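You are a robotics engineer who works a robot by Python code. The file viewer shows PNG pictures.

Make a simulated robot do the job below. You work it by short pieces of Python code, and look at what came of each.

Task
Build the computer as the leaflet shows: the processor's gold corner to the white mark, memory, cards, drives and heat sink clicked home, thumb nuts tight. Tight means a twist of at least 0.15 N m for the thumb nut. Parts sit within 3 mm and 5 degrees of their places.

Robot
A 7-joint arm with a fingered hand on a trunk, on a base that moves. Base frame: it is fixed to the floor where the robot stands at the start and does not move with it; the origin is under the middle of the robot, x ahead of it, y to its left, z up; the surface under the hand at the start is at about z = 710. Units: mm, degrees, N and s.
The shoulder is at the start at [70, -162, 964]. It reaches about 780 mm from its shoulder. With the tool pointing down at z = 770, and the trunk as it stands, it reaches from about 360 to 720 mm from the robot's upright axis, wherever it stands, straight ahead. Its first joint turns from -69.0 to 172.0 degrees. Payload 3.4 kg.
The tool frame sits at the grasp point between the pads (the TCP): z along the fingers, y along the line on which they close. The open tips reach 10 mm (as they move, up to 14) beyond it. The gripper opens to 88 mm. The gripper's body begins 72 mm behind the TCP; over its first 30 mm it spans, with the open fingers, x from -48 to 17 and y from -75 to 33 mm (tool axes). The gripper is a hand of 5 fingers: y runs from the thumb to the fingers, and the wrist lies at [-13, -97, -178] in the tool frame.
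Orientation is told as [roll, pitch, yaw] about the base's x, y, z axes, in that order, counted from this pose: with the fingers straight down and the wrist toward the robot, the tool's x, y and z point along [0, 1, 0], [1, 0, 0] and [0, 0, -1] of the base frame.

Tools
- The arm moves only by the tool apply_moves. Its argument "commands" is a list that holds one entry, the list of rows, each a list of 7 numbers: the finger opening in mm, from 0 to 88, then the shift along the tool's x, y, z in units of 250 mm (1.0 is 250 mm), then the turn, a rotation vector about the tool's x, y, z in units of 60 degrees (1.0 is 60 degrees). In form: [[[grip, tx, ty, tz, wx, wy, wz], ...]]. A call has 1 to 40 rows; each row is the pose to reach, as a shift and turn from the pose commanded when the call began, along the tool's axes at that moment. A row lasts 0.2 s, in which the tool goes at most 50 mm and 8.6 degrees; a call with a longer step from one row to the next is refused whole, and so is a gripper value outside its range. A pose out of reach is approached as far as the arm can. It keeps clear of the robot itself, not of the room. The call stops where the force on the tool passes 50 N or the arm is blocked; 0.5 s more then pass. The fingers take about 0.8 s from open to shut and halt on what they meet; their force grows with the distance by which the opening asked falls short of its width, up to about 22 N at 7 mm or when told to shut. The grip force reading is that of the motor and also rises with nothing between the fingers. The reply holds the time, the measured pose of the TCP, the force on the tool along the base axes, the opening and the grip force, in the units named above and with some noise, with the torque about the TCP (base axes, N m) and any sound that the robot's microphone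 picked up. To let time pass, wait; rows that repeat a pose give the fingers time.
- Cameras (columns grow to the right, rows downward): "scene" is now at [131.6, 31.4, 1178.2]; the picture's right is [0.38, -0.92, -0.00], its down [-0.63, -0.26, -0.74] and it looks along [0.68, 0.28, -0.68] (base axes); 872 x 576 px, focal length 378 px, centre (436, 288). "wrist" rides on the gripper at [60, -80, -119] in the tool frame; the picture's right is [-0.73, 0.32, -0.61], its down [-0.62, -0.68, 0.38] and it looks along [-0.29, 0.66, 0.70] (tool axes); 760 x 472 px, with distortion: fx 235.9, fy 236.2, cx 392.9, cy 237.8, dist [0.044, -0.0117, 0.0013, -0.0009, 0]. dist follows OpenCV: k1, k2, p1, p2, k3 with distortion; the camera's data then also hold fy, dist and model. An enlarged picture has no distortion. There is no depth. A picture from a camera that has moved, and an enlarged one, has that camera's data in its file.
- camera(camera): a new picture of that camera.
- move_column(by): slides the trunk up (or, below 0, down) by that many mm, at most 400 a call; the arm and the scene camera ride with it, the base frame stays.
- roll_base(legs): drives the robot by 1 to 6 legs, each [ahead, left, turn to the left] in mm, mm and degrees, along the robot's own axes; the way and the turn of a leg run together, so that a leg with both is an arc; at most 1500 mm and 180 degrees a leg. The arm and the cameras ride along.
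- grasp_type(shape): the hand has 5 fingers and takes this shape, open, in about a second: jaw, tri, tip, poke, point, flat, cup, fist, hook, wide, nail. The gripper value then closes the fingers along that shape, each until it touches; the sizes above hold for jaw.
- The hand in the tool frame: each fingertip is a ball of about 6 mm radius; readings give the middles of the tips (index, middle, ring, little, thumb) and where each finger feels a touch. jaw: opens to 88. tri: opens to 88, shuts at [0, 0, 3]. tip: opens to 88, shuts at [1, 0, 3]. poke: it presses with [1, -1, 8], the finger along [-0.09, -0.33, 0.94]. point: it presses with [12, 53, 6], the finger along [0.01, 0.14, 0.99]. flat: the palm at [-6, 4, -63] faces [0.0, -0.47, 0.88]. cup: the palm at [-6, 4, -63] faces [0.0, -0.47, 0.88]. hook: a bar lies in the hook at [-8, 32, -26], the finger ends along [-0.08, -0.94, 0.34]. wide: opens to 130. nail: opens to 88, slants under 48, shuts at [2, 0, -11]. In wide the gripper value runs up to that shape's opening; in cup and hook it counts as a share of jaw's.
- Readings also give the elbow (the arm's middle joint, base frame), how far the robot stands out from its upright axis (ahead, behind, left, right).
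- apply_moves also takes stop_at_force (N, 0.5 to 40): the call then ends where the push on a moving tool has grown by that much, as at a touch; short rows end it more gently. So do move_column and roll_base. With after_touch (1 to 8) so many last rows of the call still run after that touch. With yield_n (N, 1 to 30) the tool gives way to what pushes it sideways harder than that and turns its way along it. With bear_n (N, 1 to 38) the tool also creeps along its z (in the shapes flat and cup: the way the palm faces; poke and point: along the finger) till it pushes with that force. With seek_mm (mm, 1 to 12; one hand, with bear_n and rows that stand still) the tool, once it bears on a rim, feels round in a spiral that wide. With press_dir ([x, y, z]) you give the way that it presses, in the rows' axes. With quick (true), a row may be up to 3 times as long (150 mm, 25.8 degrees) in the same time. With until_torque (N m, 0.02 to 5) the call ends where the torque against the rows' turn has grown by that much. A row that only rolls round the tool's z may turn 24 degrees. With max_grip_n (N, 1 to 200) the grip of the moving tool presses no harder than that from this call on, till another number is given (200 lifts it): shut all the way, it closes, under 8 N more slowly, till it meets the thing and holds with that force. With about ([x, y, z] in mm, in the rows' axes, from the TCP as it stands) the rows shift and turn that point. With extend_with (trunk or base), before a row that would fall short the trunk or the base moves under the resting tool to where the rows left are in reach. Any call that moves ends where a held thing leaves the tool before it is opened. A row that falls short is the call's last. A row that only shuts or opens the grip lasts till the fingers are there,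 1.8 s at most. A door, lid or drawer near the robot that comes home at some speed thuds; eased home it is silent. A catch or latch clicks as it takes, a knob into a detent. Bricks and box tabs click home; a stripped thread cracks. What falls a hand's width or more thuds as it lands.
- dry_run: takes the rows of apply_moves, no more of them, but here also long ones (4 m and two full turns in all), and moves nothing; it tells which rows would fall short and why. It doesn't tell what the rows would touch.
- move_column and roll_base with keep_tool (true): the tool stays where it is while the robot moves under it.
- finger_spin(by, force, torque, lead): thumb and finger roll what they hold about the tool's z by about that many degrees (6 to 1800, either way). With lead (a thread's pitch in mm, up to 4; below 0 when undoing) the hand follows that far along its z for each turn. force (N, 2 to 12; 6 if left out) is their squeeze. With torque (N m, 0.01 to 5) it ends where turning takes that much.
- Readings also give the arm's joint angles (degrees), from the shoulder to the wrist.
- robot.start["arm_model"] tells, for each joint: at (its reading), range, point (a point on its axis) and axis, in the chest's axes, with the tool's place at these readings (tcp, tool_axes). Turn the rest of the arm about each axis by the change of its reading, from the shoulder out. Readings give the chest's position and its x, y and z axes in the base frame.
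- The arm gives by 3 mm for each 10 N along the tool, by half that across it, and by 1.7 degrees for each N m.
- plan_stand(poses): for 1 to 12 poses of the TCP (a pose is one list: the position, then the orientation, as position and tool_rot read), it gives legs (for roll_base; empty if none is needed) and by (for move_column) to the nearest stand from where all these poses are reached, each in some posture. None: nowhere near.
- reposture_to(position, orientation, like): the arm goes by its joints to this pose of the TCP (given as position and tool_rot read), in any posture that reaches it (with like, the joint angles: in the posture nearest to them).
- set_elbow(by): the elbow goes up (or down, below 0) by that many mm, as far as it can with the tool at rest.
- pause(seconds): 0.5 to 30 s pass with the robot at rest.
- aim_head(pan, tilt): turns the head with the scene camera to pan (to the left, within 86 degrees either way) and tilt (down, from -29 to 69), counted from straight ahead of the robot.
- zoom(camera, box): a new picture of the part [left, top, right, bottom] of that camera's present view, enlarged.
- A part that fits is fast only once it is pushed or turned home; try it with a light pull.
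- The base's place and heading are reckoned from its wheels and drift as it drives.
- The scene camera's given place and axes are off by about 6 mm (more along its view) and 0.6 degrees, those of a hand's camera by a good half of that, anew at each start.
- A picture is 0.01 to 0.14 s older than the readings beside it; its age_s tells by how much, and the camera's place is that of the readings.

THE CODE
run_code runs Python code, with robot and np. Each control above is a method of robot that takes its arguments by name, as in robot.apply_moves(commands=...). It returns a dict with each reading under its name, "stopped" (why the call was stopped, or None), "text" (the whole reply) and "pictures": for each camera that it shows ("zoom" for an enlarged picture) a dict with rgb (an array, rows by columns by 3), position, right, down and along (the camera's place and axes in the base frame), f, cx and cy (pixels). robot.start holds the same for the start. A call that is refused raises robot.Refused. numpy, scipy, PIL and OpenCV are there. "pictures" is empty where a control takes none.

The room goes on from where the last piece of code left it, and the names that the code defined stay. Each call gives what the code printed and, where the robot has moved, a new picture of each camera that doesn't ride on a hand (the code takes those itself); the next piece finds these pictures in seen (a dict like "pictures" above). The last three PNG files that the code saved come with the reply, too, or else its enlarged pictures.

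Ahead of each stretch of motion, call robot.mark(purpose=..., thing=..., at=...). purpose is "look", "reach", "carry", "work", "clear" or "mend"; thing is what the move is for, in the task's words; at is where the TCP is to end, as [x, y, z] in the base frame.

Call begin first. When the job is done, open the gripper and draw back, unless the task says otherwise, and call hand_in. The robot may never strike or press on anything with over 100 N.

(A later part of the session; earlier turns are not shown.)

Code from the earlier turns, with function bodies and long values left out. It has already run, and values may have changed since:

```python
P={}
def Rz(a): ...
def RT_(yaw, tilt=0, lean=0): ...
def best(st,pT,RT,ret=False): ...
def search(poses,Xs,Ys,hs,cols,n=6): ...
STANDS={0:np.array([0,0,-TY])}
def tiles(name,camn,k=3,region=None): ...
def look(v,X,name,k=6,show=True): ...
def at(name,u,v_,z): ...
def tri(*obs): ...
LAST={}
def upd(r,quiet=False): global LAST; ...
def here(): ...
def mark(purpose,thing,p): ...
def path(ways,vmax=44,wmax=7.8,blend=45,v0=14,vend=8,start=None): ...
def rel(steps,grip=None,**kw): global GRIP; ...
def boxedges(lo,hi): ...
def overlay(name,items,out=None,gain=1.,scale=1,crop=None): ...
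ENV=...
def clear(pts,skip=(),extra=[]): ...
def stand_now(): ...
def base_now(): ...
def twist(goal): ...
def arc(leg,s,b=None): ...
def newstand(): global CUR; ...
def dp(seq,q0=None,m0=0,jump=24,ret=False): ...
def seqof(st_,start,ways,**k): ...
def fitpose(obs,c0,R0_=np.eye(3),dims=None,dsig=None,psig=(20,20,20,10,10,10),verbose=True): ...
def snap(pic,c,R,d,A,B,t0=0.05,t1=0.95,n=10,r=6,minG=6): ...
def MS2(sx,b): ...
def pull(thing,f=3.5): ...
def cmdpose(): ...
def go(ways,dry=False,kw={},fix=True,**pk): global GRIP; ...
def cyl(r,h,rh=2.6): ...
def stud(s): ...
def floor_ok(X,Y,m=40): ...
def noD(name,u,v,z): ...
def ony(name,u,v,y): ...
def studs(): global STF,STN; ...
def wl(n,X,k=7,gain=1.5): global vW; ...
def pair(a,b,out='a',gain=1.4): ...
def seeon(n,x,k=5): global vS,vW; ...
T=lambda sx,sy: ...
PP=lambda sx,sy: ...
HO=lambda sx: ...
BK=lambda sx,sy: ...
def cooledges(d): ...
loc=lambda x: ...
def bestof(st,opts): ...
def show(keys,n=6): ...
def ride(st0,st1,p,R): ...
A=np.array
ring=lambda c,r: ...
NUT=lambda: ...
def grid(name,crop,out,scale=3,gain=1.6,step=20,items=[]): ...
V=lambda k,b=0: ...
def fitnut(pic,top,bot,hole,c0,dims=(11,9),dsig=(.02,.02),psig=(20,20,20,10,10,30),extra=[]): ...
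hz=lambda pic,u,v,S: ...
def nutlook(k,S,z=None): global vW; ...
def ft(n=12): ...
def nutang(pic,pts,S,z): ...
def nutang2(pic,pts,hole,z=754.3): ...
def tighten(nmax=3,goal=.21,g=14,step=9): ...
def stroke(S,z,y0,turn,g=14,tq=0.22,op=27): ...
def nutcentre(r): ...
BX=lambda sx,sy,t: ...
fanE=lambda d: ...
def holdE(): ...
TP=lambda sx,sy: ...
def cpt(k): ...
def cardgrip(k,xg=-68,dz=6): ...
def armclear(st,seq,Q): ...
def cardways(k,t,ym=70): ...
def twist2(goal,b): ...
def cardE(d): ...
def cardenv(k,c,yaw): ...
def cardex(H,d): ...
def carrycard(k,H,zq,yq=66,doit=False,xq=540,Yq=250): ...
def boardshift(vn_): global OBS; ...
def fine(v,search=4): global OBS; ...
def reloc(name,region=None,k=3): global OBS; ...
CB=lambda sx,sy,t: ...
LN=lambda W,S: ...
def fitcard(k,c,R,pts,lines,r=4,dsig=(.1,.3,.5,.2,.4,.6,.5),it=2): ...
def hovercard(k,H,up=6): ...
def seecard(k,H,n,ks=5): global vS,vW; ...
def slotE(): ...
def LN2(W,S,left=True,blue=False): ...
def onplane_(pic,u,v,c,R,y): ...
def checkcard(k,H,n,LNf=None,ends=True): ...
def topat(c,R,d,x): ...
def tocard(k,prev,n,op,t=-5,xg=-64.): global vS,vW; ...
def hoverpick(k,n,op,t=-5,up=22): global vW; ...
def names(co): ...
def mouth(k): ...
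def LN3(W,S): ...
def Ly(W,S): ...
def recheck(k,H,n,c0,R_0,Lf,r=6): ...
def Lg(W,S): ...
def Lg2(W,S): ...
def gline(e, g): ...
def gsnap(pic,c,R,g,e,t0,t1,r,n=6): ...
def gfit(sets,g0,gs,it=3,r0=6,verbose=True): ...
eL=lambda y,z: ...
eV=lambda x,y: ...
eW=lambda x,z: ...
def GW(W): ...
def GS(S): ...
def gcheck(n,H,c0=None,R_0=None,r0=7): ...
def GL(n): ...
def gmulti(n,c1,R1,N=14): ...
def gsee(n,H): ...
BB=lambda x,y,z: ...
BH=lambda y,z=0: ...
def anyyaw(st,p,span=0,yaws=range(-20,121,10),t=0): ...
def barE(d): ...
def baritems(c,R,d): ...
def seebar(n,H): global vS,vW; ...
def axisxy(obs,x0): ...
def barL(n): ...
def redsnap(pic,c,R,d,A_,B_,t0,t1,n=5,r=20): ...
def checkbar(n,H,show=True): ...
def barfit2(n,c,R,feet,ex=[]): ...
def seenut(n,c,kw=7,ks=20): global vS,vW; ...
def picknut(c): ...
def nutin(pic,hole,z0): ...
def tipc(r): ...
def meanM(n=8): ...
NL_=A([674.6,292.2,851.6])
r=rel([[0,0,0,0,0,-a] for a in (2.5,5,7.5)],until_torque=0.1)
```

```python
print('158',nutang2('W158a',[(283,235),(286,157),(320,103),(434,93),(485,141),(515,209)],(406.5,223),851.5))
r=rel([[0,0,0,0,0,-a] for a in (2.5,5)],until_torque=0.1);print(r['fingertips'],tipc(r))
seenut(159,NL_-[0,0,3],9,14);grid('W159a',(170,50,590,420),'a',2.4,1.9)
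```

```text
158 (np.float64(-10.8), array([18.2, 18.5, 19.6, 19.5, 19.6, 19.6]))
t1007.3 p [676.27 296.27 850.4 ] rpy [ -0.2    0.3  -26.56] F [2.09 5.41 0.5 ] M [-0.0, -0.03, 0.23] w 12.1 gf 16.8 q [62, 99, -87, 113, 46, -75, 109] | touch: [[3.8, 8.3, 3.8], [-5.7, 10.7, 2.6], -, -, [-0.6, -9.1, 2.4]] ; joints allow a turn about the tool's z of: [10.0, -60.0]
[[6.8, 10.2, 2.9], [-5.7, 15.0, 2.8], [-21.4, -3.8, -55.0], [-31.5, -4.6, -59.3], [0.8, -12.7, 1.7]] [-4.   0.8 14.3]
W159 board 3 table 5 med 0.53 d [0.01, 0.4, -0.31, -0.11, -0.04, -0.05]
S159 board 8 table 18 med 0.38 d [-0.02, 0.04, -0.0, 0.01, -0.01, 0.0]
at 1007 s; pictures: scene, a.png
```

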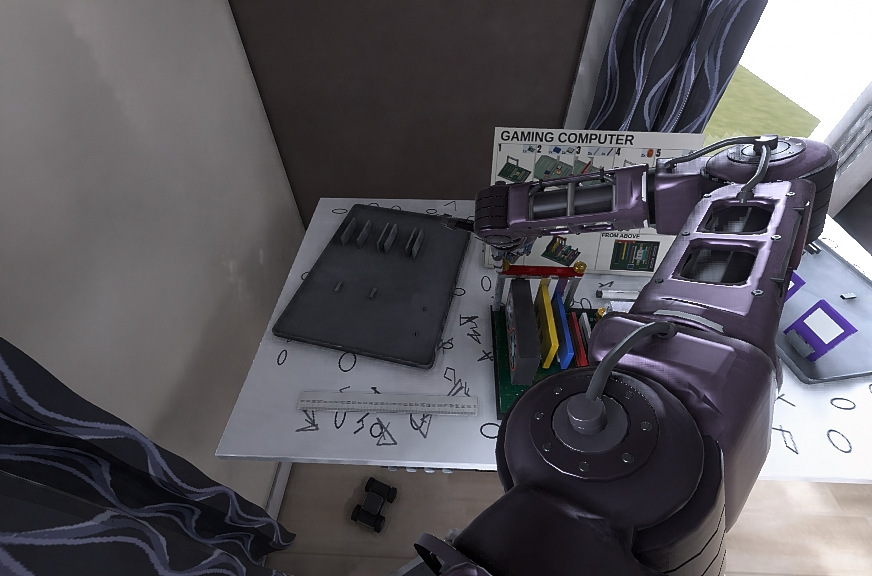

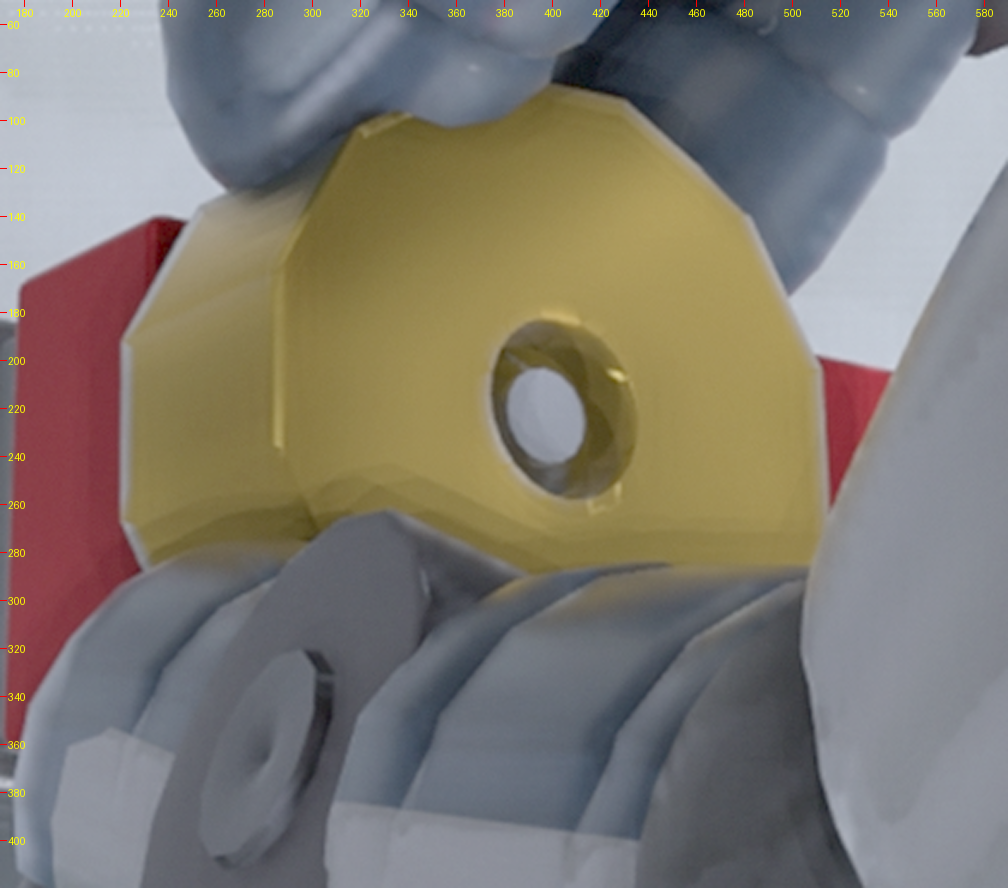

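```python
p0,R_=here();mark('clear','thumb nut',p0+[0,0,35])
r=rel([[0,0,0]],grip=38);print(r['fingertips'])
ENV['nutL']=([674.5,292.2,839],0,[22,22,13])
print([k for k in P if any(s in k for s in ('d1','d2','dsl','sock','99a'))])
grid('S80d1',(0,0,872,576),'a',1.4,1.5);grid('S80d2',(0,0,872,576),'b',1.4,1.5);grid('S80dsl',(0,0,872,576),'c',1.4,3.0)
```

```text
t1010.4 p [674.24 293.93 850.9 ] rpy [ -0.6    0.1  -26.96] F [ 0.15 -0.16  0.  ] M [-0.01, -0.02, 0.01] w 38.2 gf 0.0 q [62, 99, -87, 113, 46, -76, 109] | mean force: [-0.08, 0.56, -0.4] ; joints allow a turn about the tool's z of: [10.0, -60.0]
[[8.4, 24.7, 3.0], [-6.3, 25.7, 4.7], [-20.7, -5.7, -47.2], [-30.7, -7.4, -51.3], [0.1, -26.1, 3.2]]
['S8sock', 'S8d1', 'S8d2', 'S8dsl', 'S8card1', 'S8card2', 'S19d2', 'S48card1', 'S48card2', 'S58sock', 'S58d1', 'S58d2', 'S58dsl', 'S80d2', 'S80d1', 'S80dsl', 'S99a']
at 1010 s; pictures: scene, a.png, b.png, c.png
```

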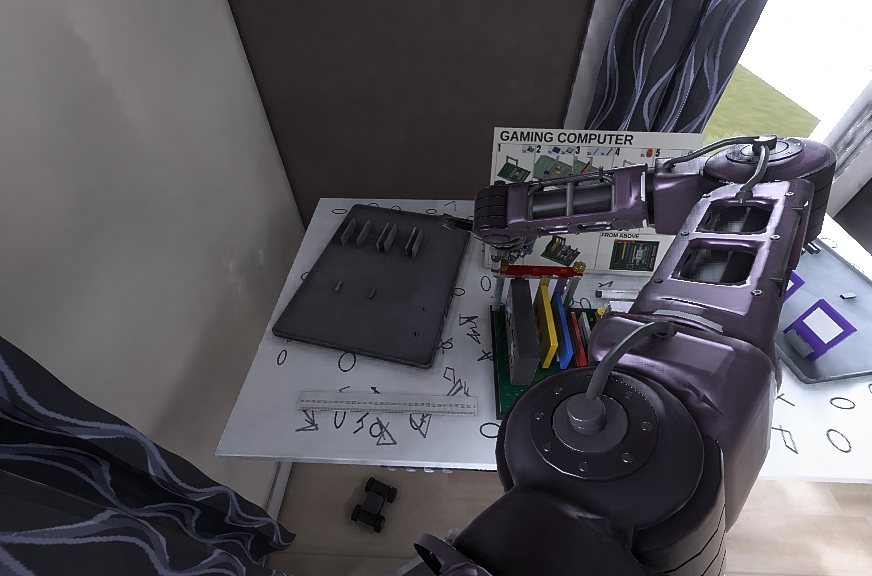

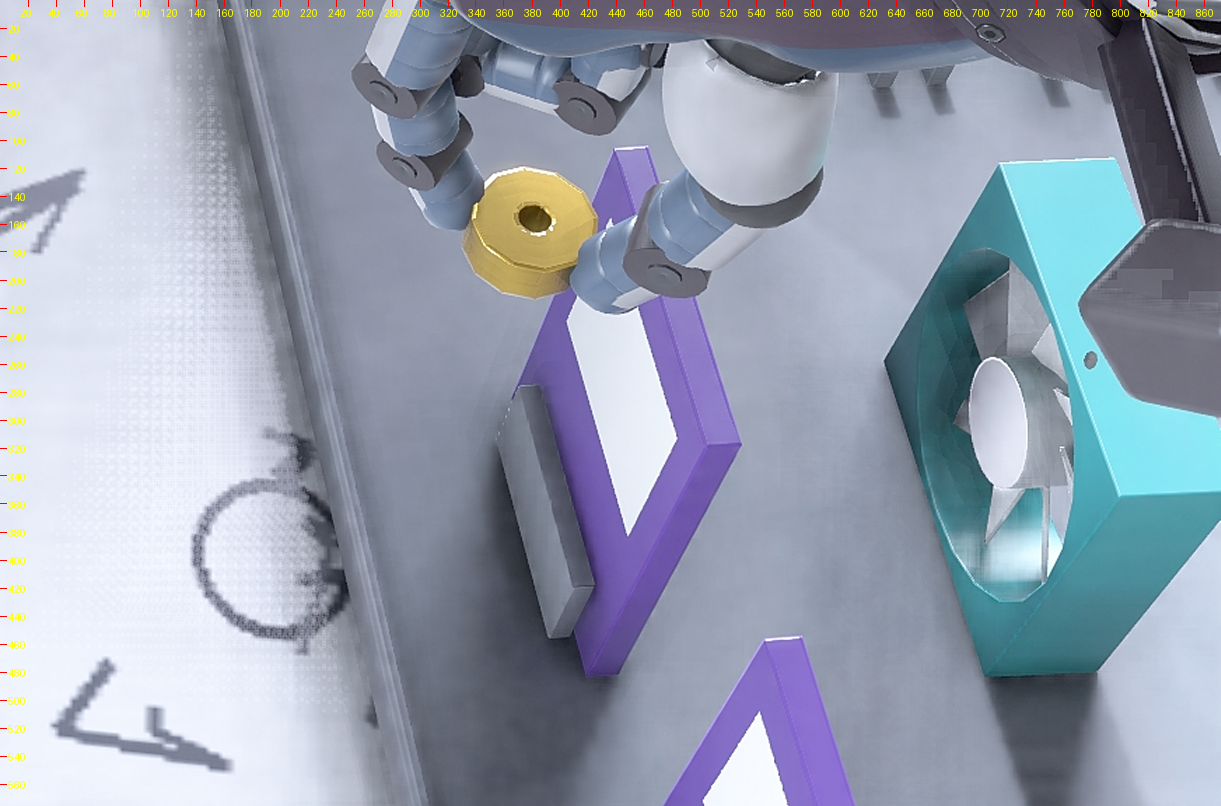

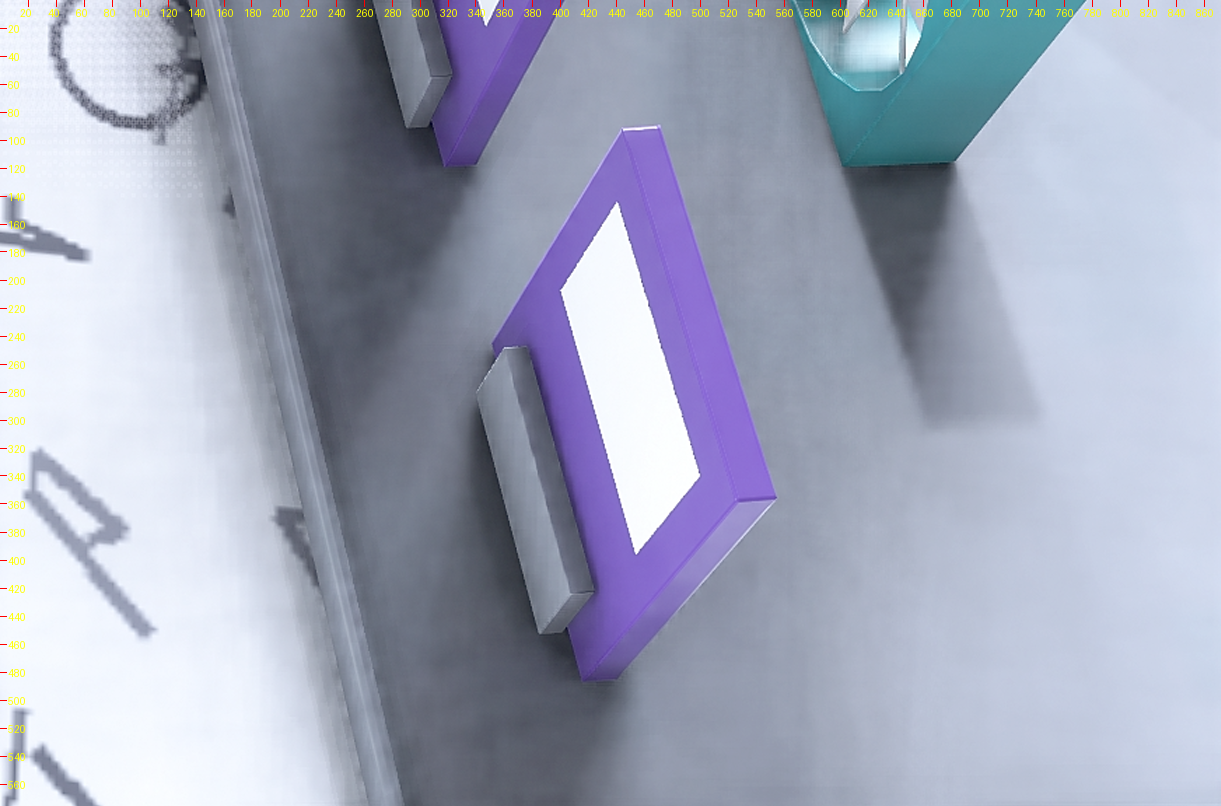

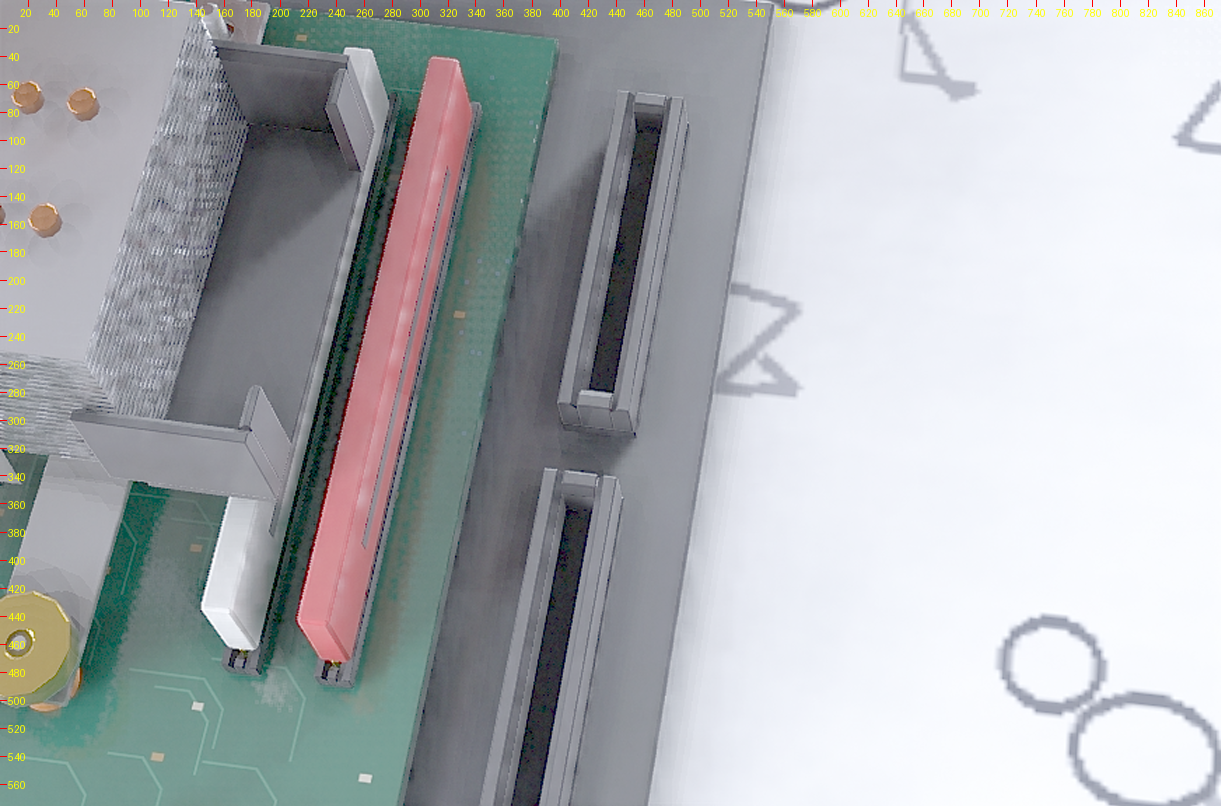

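```python
grid('S58d1',(0,0,872,576),'a',1.4,1.5);grid('S58d2',(0,0,872,576),'b',1.4,1.5);grid('S58dsl',(0,0,872,576),'c',1.4,3.0)
```

```text
at 1010 s; pictures: a.png, b.png, c.png
```

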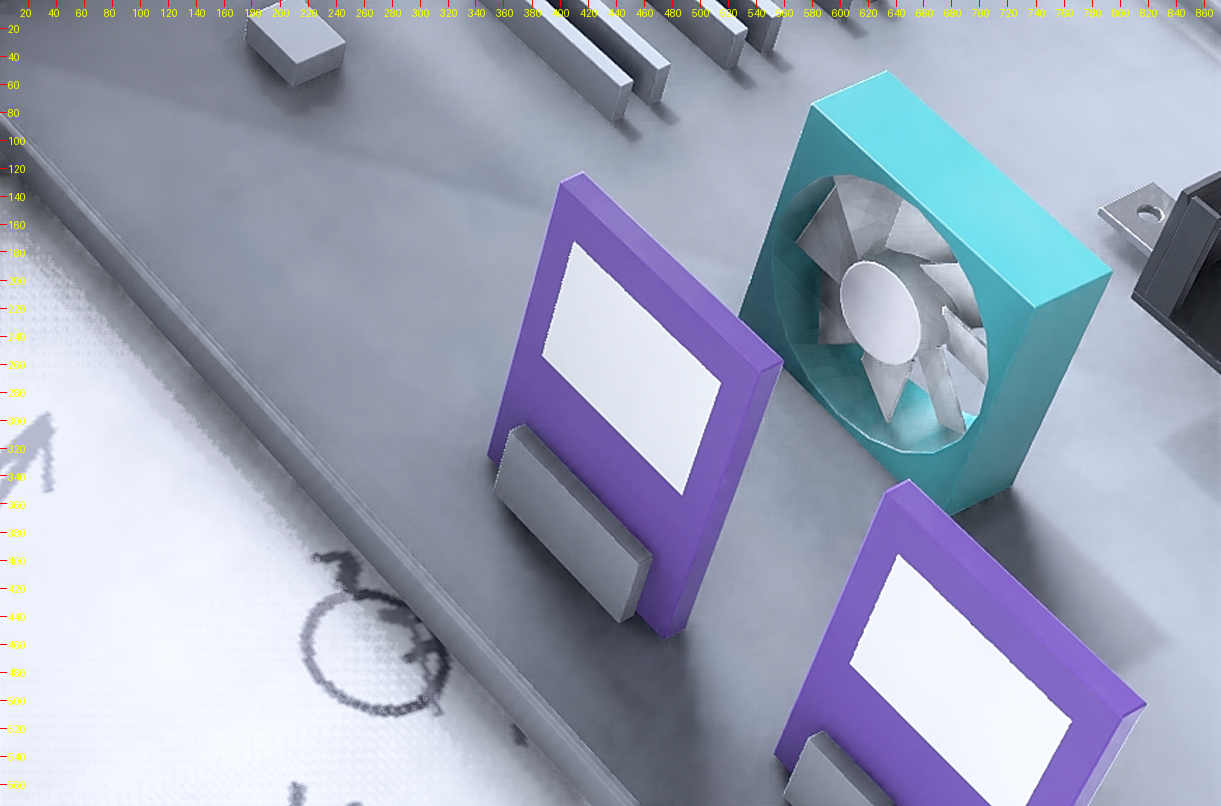

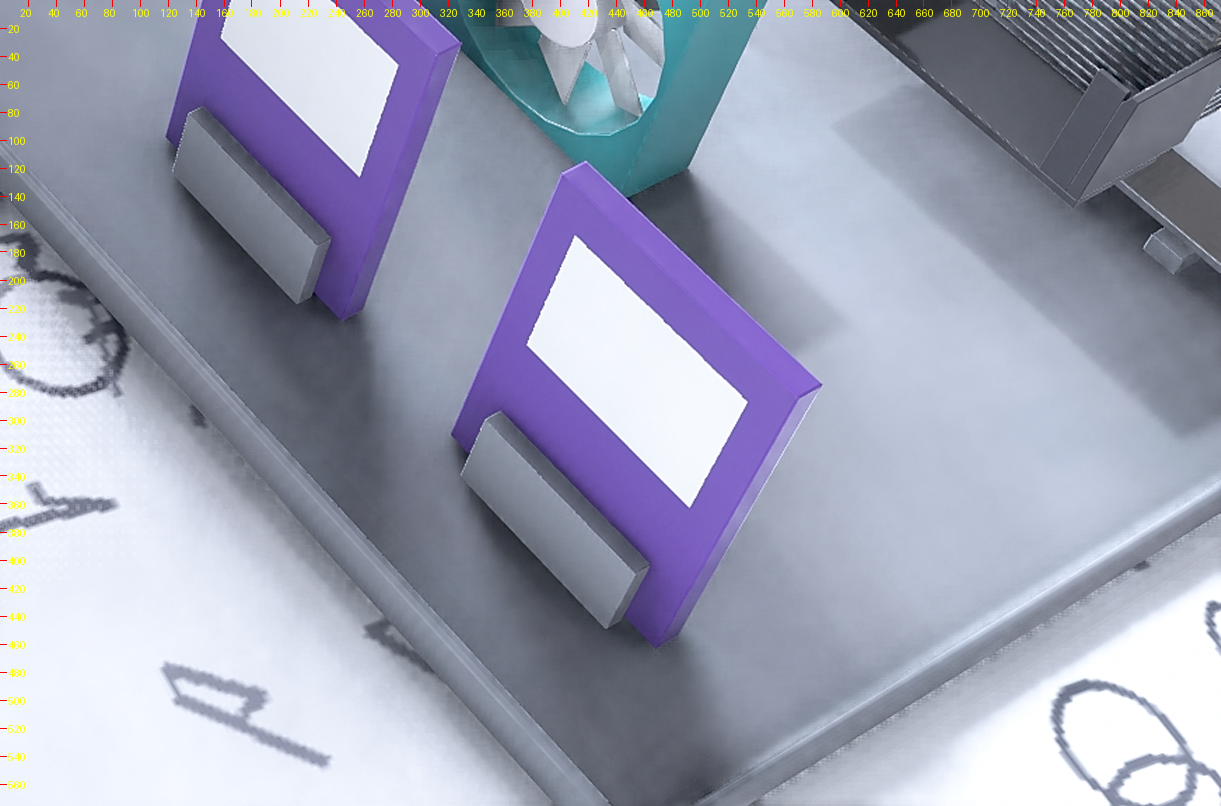

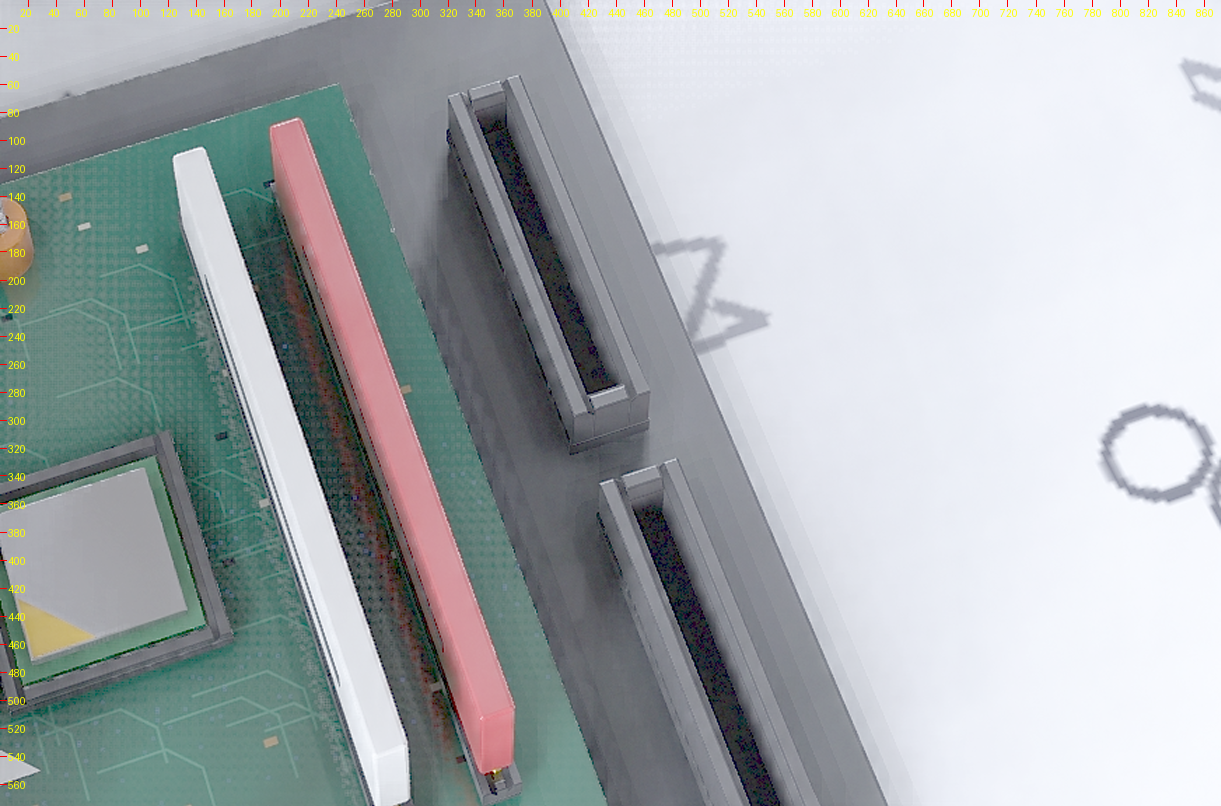

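```python
DB=lambda x,y,z:(lambda d:A([x*d[0],y*d[1],-z*d[2]]))
def O(pic,L,s=1.4): return [(pic,u/s,v/s,DB(*k)) for u,v,k in L]
o1=O('S80d1',[(615,148,(1,1,0)),(647,147,(1,-1,0)),(707,445,(-1,1,0)),(741,444,(-1,-1,0)),(586,676,(-1,1,1)),(617,675,(-1,-1,1))])+O('S58d1',[(560,182,(1,1,0)),(584,171,(1,-1,0)),(760,371,(-1,1,0)),(783,360,(-1,-1,0)),(487,456,(1,1,1)),(665,639,(-1,1,1)),(686,628,(-1,-1,1))])
o2=O('S80d2',[(622,129,(1,1,0)),(660,126,(1,-1,0)),(737,501,(-1,1,0)),(777,498,(-1,-1,0)),(583,682,(-1,1,1)),(617,681,(-1,-1,1)),(492,344,(1,1,1))])+O('S58d2',[(562,173,(1,1,0)),(586,161,(1,-1,0)),(797,398,(-1,1,0)),(823,384,(-1,-1,0)),(451,435,(1,1,1)),(656,648,(-1,1,1)),(679,636,(-1,-1,1))])
DR={1:fitpose(o1,A([722,-263,813.]),Rz(11),dims=[35,3.5,100],dsig=[1,1,2]),2:fitpose(o2,A([613,-284,813.]),Rz(11),dims=[35,3.5,100],dsig=[1,1,2])}
os_=O('S80dsl',[(617,91,(1,1,0)),(686,97,(1,-1,0)),(557,403,(-1,1,0)),(630,411,(-1,-1,0)),(636,436,(-1,-1,1))])+O('S58dsl',[(448,96,(1,1,0)),(520,75,(1,-1,0)),(574,414,(-1,1,0)),(650,391,(-1,-1,0)),(571,453,(-1,1,1)),(648,430,(-1,-1,1))])
SF=fitpose(os_,A([617,-25,735.]),np.eye(3),dims=[39,8,14],dsig=[3,2,5])
print(tri(('S80dsl',545/1.4,469/1.4),('S58dsl',599/1.4,482/1.4)),tri(('S80dsl',619/1.4,477/1.4),('S58dsl',678/1.4,459/1.4)))
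print([k for k in P if k.startswith('S') and k[1:].isalpha() or 'leaf' in k.lower() or k.startswith('L')])
```

```text
c [ 718.75 -263.09  815.21] rot [0.12, 0.29, 0.21] dims [34.79  3.37 98.72] sd [0.58, 0.37, 0.79, 0.31, 0.41, 0.29, 0.19, 0.13, 1.11] res [0.2 0.5 0.4 0.4 0.5 0.2 0.3 0.7 0.2 0.3 0.4 0.4 0.4]
c [ 610.83 -284.53  815.07] rot [-0.05, 0.08, 0.19] dims [34.93  3.47 99.12] sd [0.4, 0.37, 0.74, 0.29, 0.29, 0.24, 0.13, 0.12, 1.05] res [0.4 0.1 0.2 0.1 0.3 0.7 0.  0.3 0.  0.5 0.2 0.1 0.5 0.2]
c [604.93 -21.93 737.5 ] rot [0.09, 0.01, -0.14] dims [39.77  8.5  18.18] sd [0.39, 0.14, 0.81, 0.97, 0.89, 0.21, 0.31, 0.13, 0.92] res [0.7 0.8 0.8 0.1 0.9 0.3 0.4 1.1 0.5 0.2 1.1]
[549.83 -13.27 737.41   0.28] [549.98 -30.33 736.33   0.12]
[]
at 1010 s; pictures: none, as the robot has not moved
```

```python
SLD={'f':A([604.9,-21.9,737.5]),'n':A([510.1,-21.8,737.5])}
def dposes(t): return [(DR[1][0]+[0,0,-7],RT_(101.2,t)),(DR[2][0]+[0,0,-7],RT_(101.2,t)),(SLD['f']+[0,0,78],RT_(90,t)),(SLD['n']+[0,0,78],RT_(90,t)),(SLD['n']+[0,0,115],RT_(90,t)),(DR[1][0]+[0,0,40],RT_(101.2,t))]
for t in (0,-5):
    print(t);res=search(dposes(t),range(60,241,30),range(-260,61,40),range(-10,51,10),[168],n=8)
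```

```text
0
(np.float64(30.18014800661887), (180, -260, 20, 168), array([33., 33., 44., 34., 31., 30.]))
(np.float64(29.91799970707717), (210, -260, 10, 168), array([34., 32., 33., 31., 30., 32.]))
(np.float64(28.042674157169813), (150, -260, 30, 168), array([31., 36., 44., 31., 28., 28.]))
(np.float64(27.735898247055985), (180, -260, 10, 168), array([30., 37., 32., 32., 32., 28.]))
(np.float64(27.23791315731023), (210, -220, 0, 168), array([30., 38., 27., 27., 27., 27.]))
(np.float64(26.41649605320137), (180, -220, 10, 168), array([29., 37., 39., 34., 31., 26.]))
(np.float64(26.10346651615196), (150, -260, 20, 168), array([29., 38., 44., 39., 36., 26.]))
(np.float64(25.974771715931766), (210, -260, 20, 168), array([37., 26., 43., 29., 26., 34.]))
-5
(np.float64(31.99036488750515), (150, -260, 20, 168), array([35., 37., 44., 36., 33., 32.]))
(np.float64(30.438827544253435), (180, -260, 10, 168), array([36., 35., 32., 30., 31., 33.]))
(np.float64(30.098193471616575), (120, -260, 30, 168), array([30., 39., 44., 34., 31., 30.]))
(np.float64(28.85181524113551), (150, -260, 10, 168), array([31., 40., 31., 32., 32., 29.]))
(np.float64(28.199860703185436), (180, -260, 20, 168), array([39., 29., 43., 31., 28., 36.]))
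(np.float64(28.105151276966666), (210, -260, 10, 168), array([40., 28., 33., 29., 28., 37.]))
(np.float64(28.046183784815895), (180, -220, 10, 168), array([34., 35., 39., 31., 28., 32.]))
(np.float64(27.857157138158037), (150, -220, 10, 168), array([29., 39., 38., 37., 33., 28.]))
at 1010 s; pictures: none, as the robot has not moved
```

```python
for t in (0,-5):
    print(t);res=search(dposes(t),range(120,241,20),(-180,-155,-130,-100),range(-20,31,5),[168],n=8)
print(np.round([best((235,-130,15,168),*p) for p in dposes(-5)]))
print(STANDS if 'STANDS' in globals() else None)
```

```text
0
(np.float64(25.217844602100428), (220, -180, -5, 168), array([26., 35., 29., 29., 27., 25.]))
(np.float64(24.347416984911057), (200, -180, 0, 168), array([26., 36., 34., 31., 28., 24.]))
(np.float64(24.146756554919136), (180, -180, 10, 168), array([27., 36., 43., 27., 24., 25.]))
(np.float64(24.11814868948413), (200, -180, 5, 168), array([27., 35., 40., 27., 24., 25.]))
(np.float64(24.0881756270296), (220, -180, 0, 168), array([30., 36., 34., 27., 24., 28.]))
(np.float64(24.004548460737425), (240, -180, -5, 168), array([29., 35., 30., 27., 24., 27.]))
(np.float64(23.614010646773686), (240, -180, -10, 168), array([29., 35., 24., 24., 24., 27.]))
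(np.float64(23.210270682665865), (240, -155, -10, 168), array([27., 33., 28., 27., 23., 26.]))
-5
(np.float64(27.14733386726091), (200, -180, -5, 168), array([29., 38., 29., 29., 28., 27.]))
(np.float64(27.128068308928675), (180, -180, 0, 168), array([27., 37., 34., 32., 28., 27.]))
(np.float64(24.933769046197455), (160, -180, 10, 168), array([28., 38., 43., 28., 25., 26.]))
(np.float64(24.88239637579443), (180, -180, 5, 168), array([30., 38., 40., 28., 25., 28.]))
(np.float64(24.872135195705702), (140, -180, 15, 168), array([27., 36., 43., 28., 25., 25.]))
(np.float64(24.854838604190206), (200, -155, -10, 168), array([25., 34., 27., 29., 28., 25.]))
(np.float64(24.831817989139694), (200, -180, 0, 168), array([30., 36., 34., 28., 25., 30.]))
(np.float64(24.729545590050236), (220, -180, -5, 168), array([32., 36., 30., 28., 25., 30.]))
[34. 24. 22.  6.  2. 30.]
{0: array([  0. ,   0. , -18.7]), 1: array([ 11.05,   7.05, -20.21]), 2: array([  7.76,   3.16, -19.61]), 3: array([ 11.65,   3.86, -20.02]), 4: array([ 12.86,  -1.68, -19.98]), 5: array([ 15.29,  -2.78, -19.31]), 6: array([ 13.78,  -4.27, -19.87]), 7: array([ 12.92,  -7.74, -19.04]), 8: array([  8.56,  -9.34, -19.74]), 9: array([ 11.38,  -8.92, -19.46]), 10: array([  8.5 ,  -8.32, -19.84]), 11: array([ 10.21,  -8.28, -19.49]), 12: array([  7.27,  -6.87, -19.96]), 13: array([  9.4 ,  -6.14, -19.63]), 14: array([  5.63,  -6.05, -20.16])}
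at 1010 s; pictures: none, as the robot has not moved
```

```python
GS_=(185,-175,0);st0=stand_now();p0,R_=here();q0=A(LAST['joint angles']);col=st0[3]
for I in [(130,215,0),(150,230,0),(170,250,0),(150,180,0)]:
  for ym,pm in ((30,A([670,285,900.])),(45,A([660,290,900.])),(60,A([660,290,900.]))):
    w=[(p0+[0,0,30],R_),(pm,RT_(ym))];leg=twist(I)
    seq=seqof(st0,(p0,R_),w)+[(tuple(arc(leg,s))+(col,),pm,RT_(ym)) for s in np.linspace(0,1,12)]
    e=ride(I+(col,),GS_+(col,),pm,RT_(ym));pg=DR[1][0]+[0,0,-7]
    w2=[(pg+[-5,20,70],RT_(95,-4)),(pg+[0,0,24],RT_(101,-4)),(pg,RT_(101,-4))]
    print(I,ym,dp(seq,q0),np.round(e[0]),dp(seqof(GS_+(col,),e,w2)),dp(seq+seqof(GS_+(col,),e,w2),q0))
```

```text
(130, 215, 0) 30 10.067040337284899 [ 725. -105.  900.] 27.23371813784962 9.940739356563995
(130, 215, 0) 45 10.015920838036335 [ 715. -100.  900.] 27.23371813784962 9.911485560277653
(130, 215, 0) 60 10.01488422283838 [ 715. -100.  900.] 27.23371813784962 9.928284798797586
(150, 230, 0) 30 10.06971858800941 [ 705. -120.  900.] 27.23371813784962 9.940831968068935
(150, 230, 0) 45 10.031461587758368 [ 695. -115.  900.] 27.23371813784962 9.924611193845818
(150, 230, 0) 60 10.015802657487063 [ 695. -115.  900.] 27.23371813784962 9.929137178917697
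(170, 250, 0) 30 10.057154316768163 [ 685. -140.  900.] 27.23371813784962 9.92557007439839
(170, 250, 0) 45 9.990232963991087 [ 675. -135.  900.] 27.23371813784962 9.878901175591473
(170, 250, 0) 60 10.000127007361396 [ 675. -135.  900.] 27.23371813784962 9.912938328813809
(150, 180, 0) 30 10.05178302136974 [705. -70. 900.] 27.23371813784962 9.91915771394157
(150, 180, 0) 45 10.03521157868611 [695. -65. 900.] 27.23371813784962 9.923369905095795
(150, 180, 0) 60 10.0030759013638 [695. -65. 900.] 27.23371813784962 9.913349952896821
at 1010 s; pictures: none, as the robot has not moved
```

```python
I=(150,200,0);pm=A([665,288,900.]);w=[(p0+[0,0,30],R_,38),(pm,RT_(45),30)]
print(clear(path(w,blend=14),skip=('bar','rail','nutL','postL')))
go(w,blend=14,v0=8)
mark('reach','drive',DR[1][0]+[0,0,-7])
r=robot.roll_base(legs=[twist(I)],keep_tool=True);newstand();upd(r);print(base_now(),here()[0],r['stopped'])
assert r['stopped'] is None and np.linalg.norm(here()[0]-pm)<25
rd=[ride(stand_now(),tuple(arc(twist(GS_),s))+(stand_now()[3],),*here()) for s in np.linspace(0,1,25)];cl=clear(rd);print(cl);assert min([v[0] for v in cl.values()]+[99])>15
r=robot.roll_base(legs=[twist(GS_)]);newstand();upd(r)
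r=upd(robot.aim_head(pan=8,tilt=56),True);vS=reloc('S160',(0,100,872,576))
```

```text
{}
t1013.4 p [663.76 287.45 901.5 ] rpy [ 0.2  -0.4  44.94] F [-0.65 -0.61 -0.5 ] M [0.03, -0.01, 0.0] w 29.8 gf 0.0 q [57, 116, -83, 107, 99, -26, -1] | joints allow a turn about the tool's z of: [0.0, 0.0]
t1021.5 p [665.28 277.94 901.5 ] rpy [ 0.3   0.1  43.64] F [-0.07  0.67 -0.1 ] M [-0.03, 0.01, -0.01] w 29.8 gf 0.0 q [70, 17, -73, 97, 54, -70, 31] | 
[150.29 200.02  -1.26] [665.28 277.94 901.5 ] None
{}
t1024.3 p [697.87 -86.29 899.9 ] rpy [ 0.3   0.1  44.74] F [ 0.18  0.79 -0.9 ] M [0.03, 0.01, -0.02] w 29.8 gf 0.1 q [70, 17, -73, 97, 54, -70, 31] | 
S160 board 20 table 26 med 0.13 d [-0.0, -0.0, -0.0, -0.0, 0.01, -0.0]
base [ 192.55 -173.68    0.68] tool [701.16 -79.8  899.9 ] [ 0.3   0.   45.28]
at 1026 s; pictures: scene, 3272_zoom.png, 3273_zoom.png, 3274_zoom.png
```

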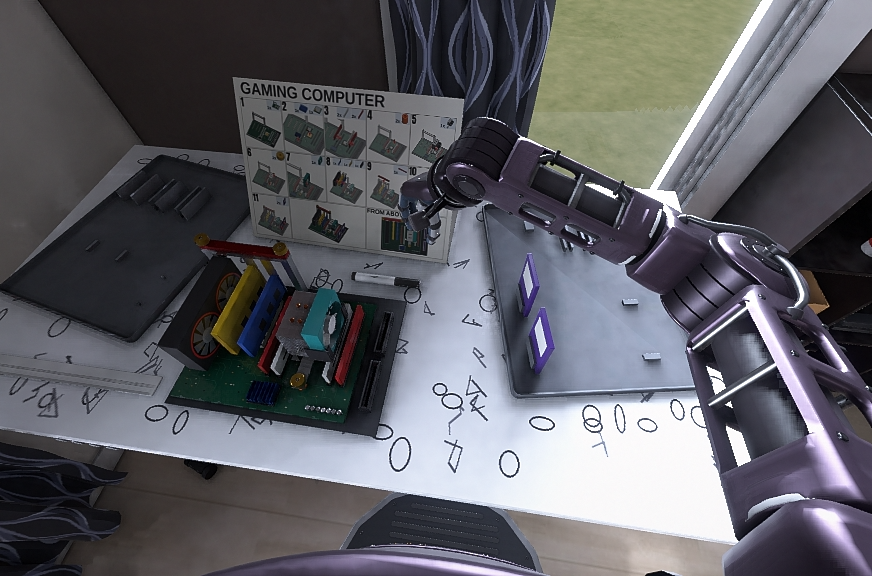

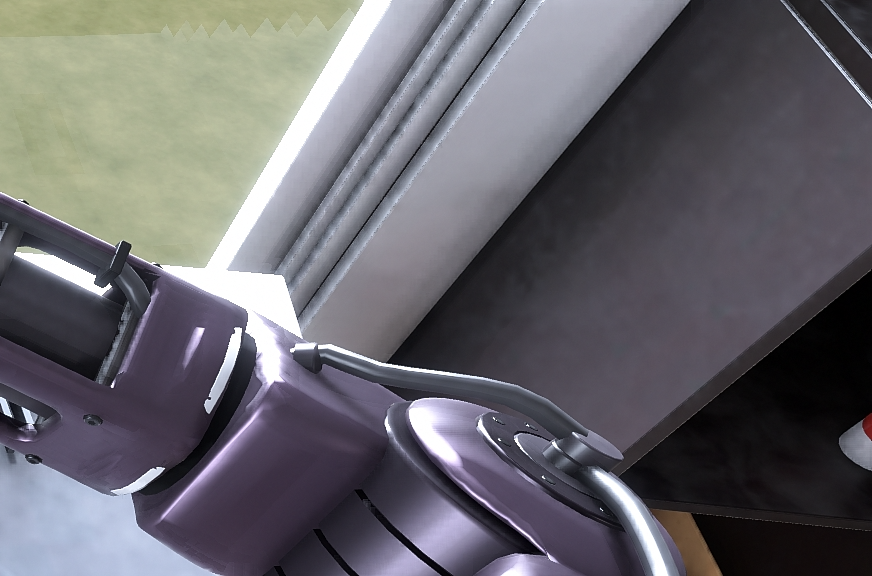

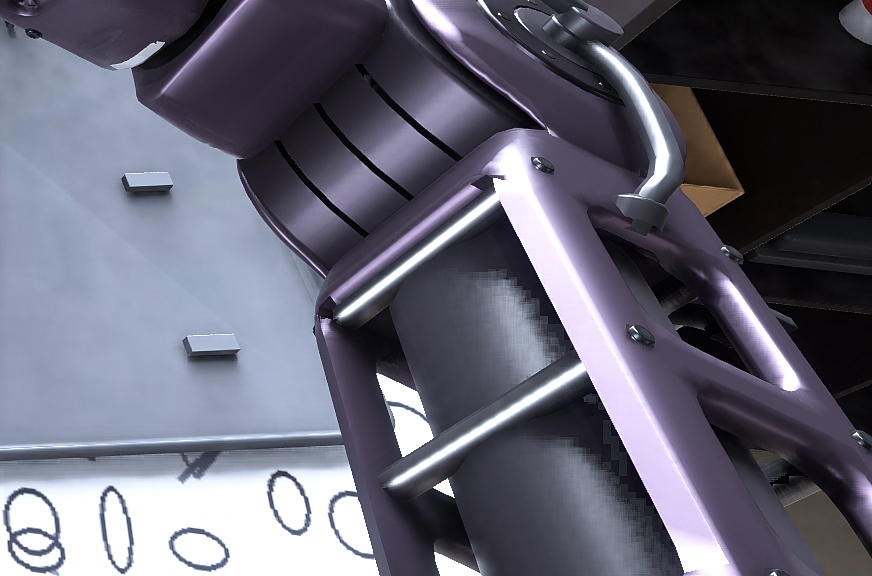

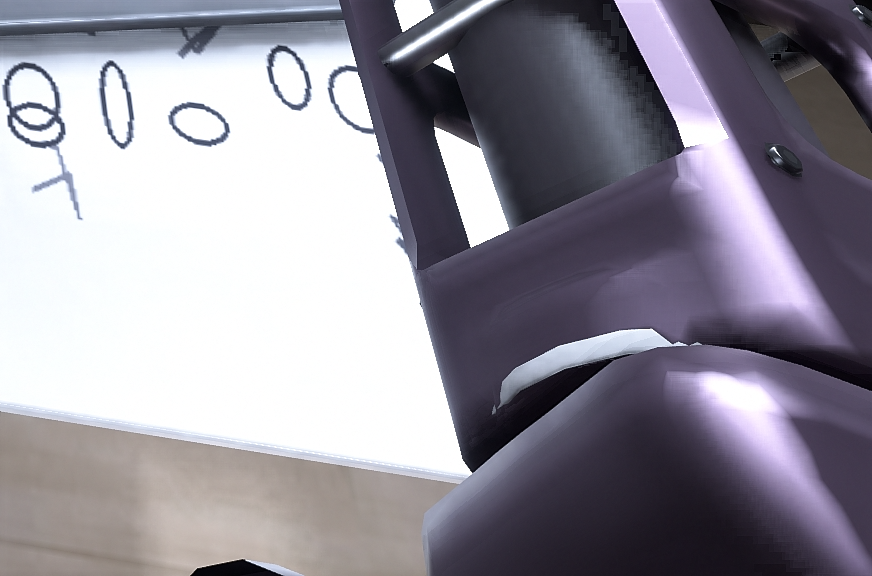

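```python
fine(vS)
look(vS,SLD['f'],'S160f',11,False);look(vS,SLD['n'],'S160n',10,False);look(vS,DR[1][0]-[0,0,50],'S160d1',7,False);look(vS,DR[2][0]-[0,0,50],'S160d2',7,False)
slE=boxedges([-39.8,-8.5,-18],[39.8,8.5,0])
grid('S160f',(250,0,620,576),'a',1.9,3.2);grid('S160n',(250,0,620,576),'b',1.9,3.2)
q=robot.zoom(camera='scene',box=[245,188,360,250]);from PIL import Image
Image.fromarray(q['pictures']['zoom']['rgb']).resize((1308,864),Image.LANCZOS).save('c.png')
```

```text
S160 board 20 table 26 med 0.13 d [-0.0, 0.0, 0.0, -0.01, 0.01, -0.0]
at 1026 s; pictures: a.png, b.png, c.png
```

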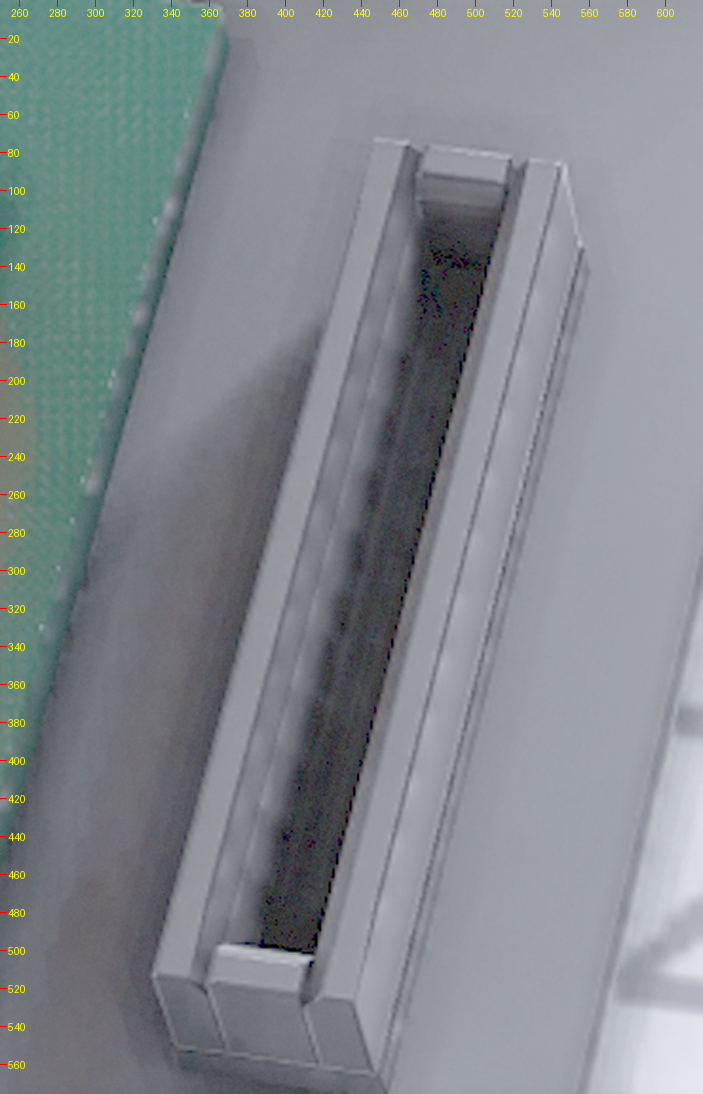

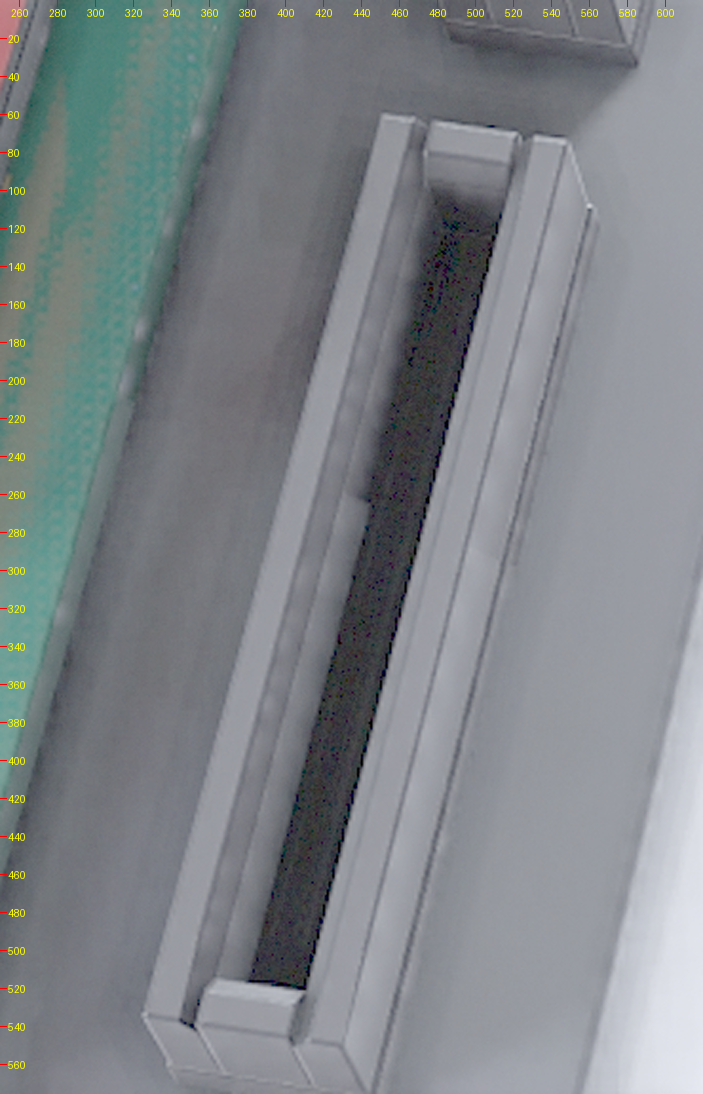

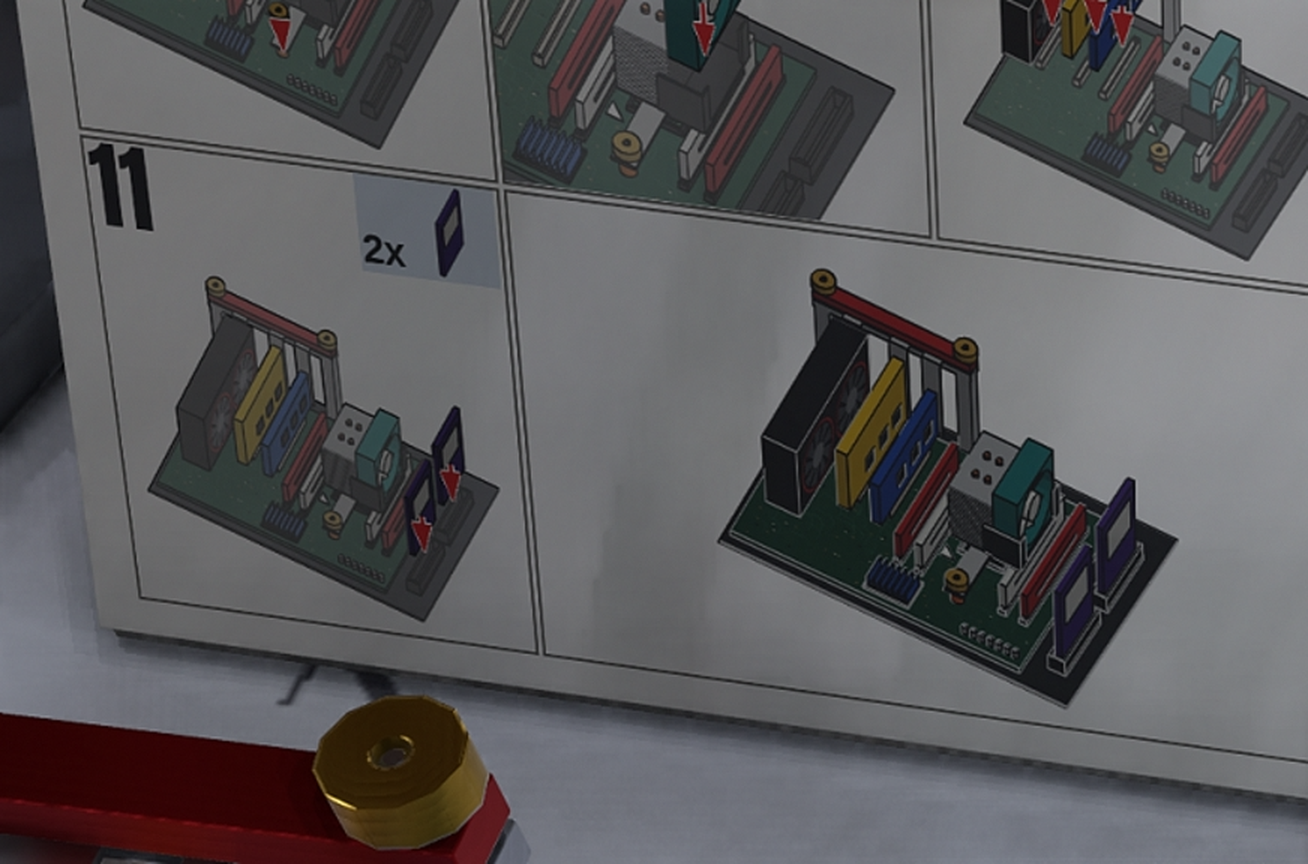

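```python
of=O('S160f',[(446.5,72,(1,1,0)),(546,85,(1,-1,0)),(329,512,(-1,1,0)),(436,525.5,(-1,-1,0)),(345,561,(-1,1,1))],1)
SF2=fitpose(os_+of,SF[0],np.eye(3),dims=SF[2],dsig=[3,2,5]);zS=SF2[0][2]
for n_,L in (('f',[(446.5,72),(546,85),(329,512),(436,525.5)]),('n',[(451,59.5),(548,73),(325,533),(431,549)])):
    q=A([at('S160'+n_,u,v,zS) for u,v in L]);print(n_,q.mean(0),q[:,:2].ravel());SLD[n_]=q.mean(0)
drE=lambda d:boxedges([-d[0],-d[1],-d[2]],[d[0],d[1],0])
dD=A([35,3.5,100.])
overlay('S160d1',[(DR[1][0],DR[1][1],drE(dD))],'b',1.3,1.0);overlay('S160d2',[(DR[2][0],DR[2][1],drE(dD))],'c',1.3,1.0)
ENV['d1']=([718.75,-263.1,715],11.2,[70,7,100]);ENV['d2']=([610.8,-284.5,715],11.2,[70,7,100])
TD=-4;pg=DR[1][0]+[0,0,-6];Rg=RT_(101.2,TD);w=[(pg+[-3,12,62],RT_(97,TD),28),(pg+[0,0,22],Rg,28)]
print(clear(path(w+[(pg,Rg)],blend=22),skip=('d1',)))
r=go(w,blend=22,vend=5);print(r['fingertips'])
vW=tiles('W161','wrist',3,(0,0,760,472));fine(vW);look(vW,pg-[0,0,30],'W161a',2.5,False);overlay('W161a',[(DR[1][0],DR[1][1],drE(dD))],'a',1.5,1.4)
```

```text
c [604.77 -21.87 737.96] rot [0.04, 0.08, -0.14] dims [39.76  8.49 18.36] sd [0.3, 0.12, 0.6, 0.76, 0.65, 0.18, 0.24, 0.1, 0.7] res [0.6 1.1 0.8 0.5 1.1 0.2 0.5 0.9 0.6 0.4 1.  0.1 0.5 0.2 0.6 0.4]
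f [604.82 -21.78 737.96] [644.57 -13.52 644.52 -30.3  564.98 -13.23 565.19 -30.08]
n [509.87 -21.57 737.96] [549.65 -13.31 549.67 -29.9  470.07 -13.07 470.09 -29.98]
{}
t1028.4 p [ 718.51 -263.48  830.9 ] rpy [ -3.8   -0.2  101.28] F [-0.6   0.11 -0.3 ] M [-0.01, -0.03, -0.02] w 27.1 gf 0.2 q [65, 35, -70, 74, 103, -72, -73] | joints allow a turn about the tool's z of: [210.0, -40.0]
[[7.4, 20.0, 3.4], [-6.6, 19.9, 2.5], [-20.7, -5.7, -47.2], [-30.7, -7.4, -51.3], [-0.3, -21.1, 3.3]]
W161 board 2 table 13 med 0.8 d [0.02, 0.07, 0.11, 0.04, 0.04, -0.03]
at 1028 s; pictures: scene, b.png, c.png, a.png
```

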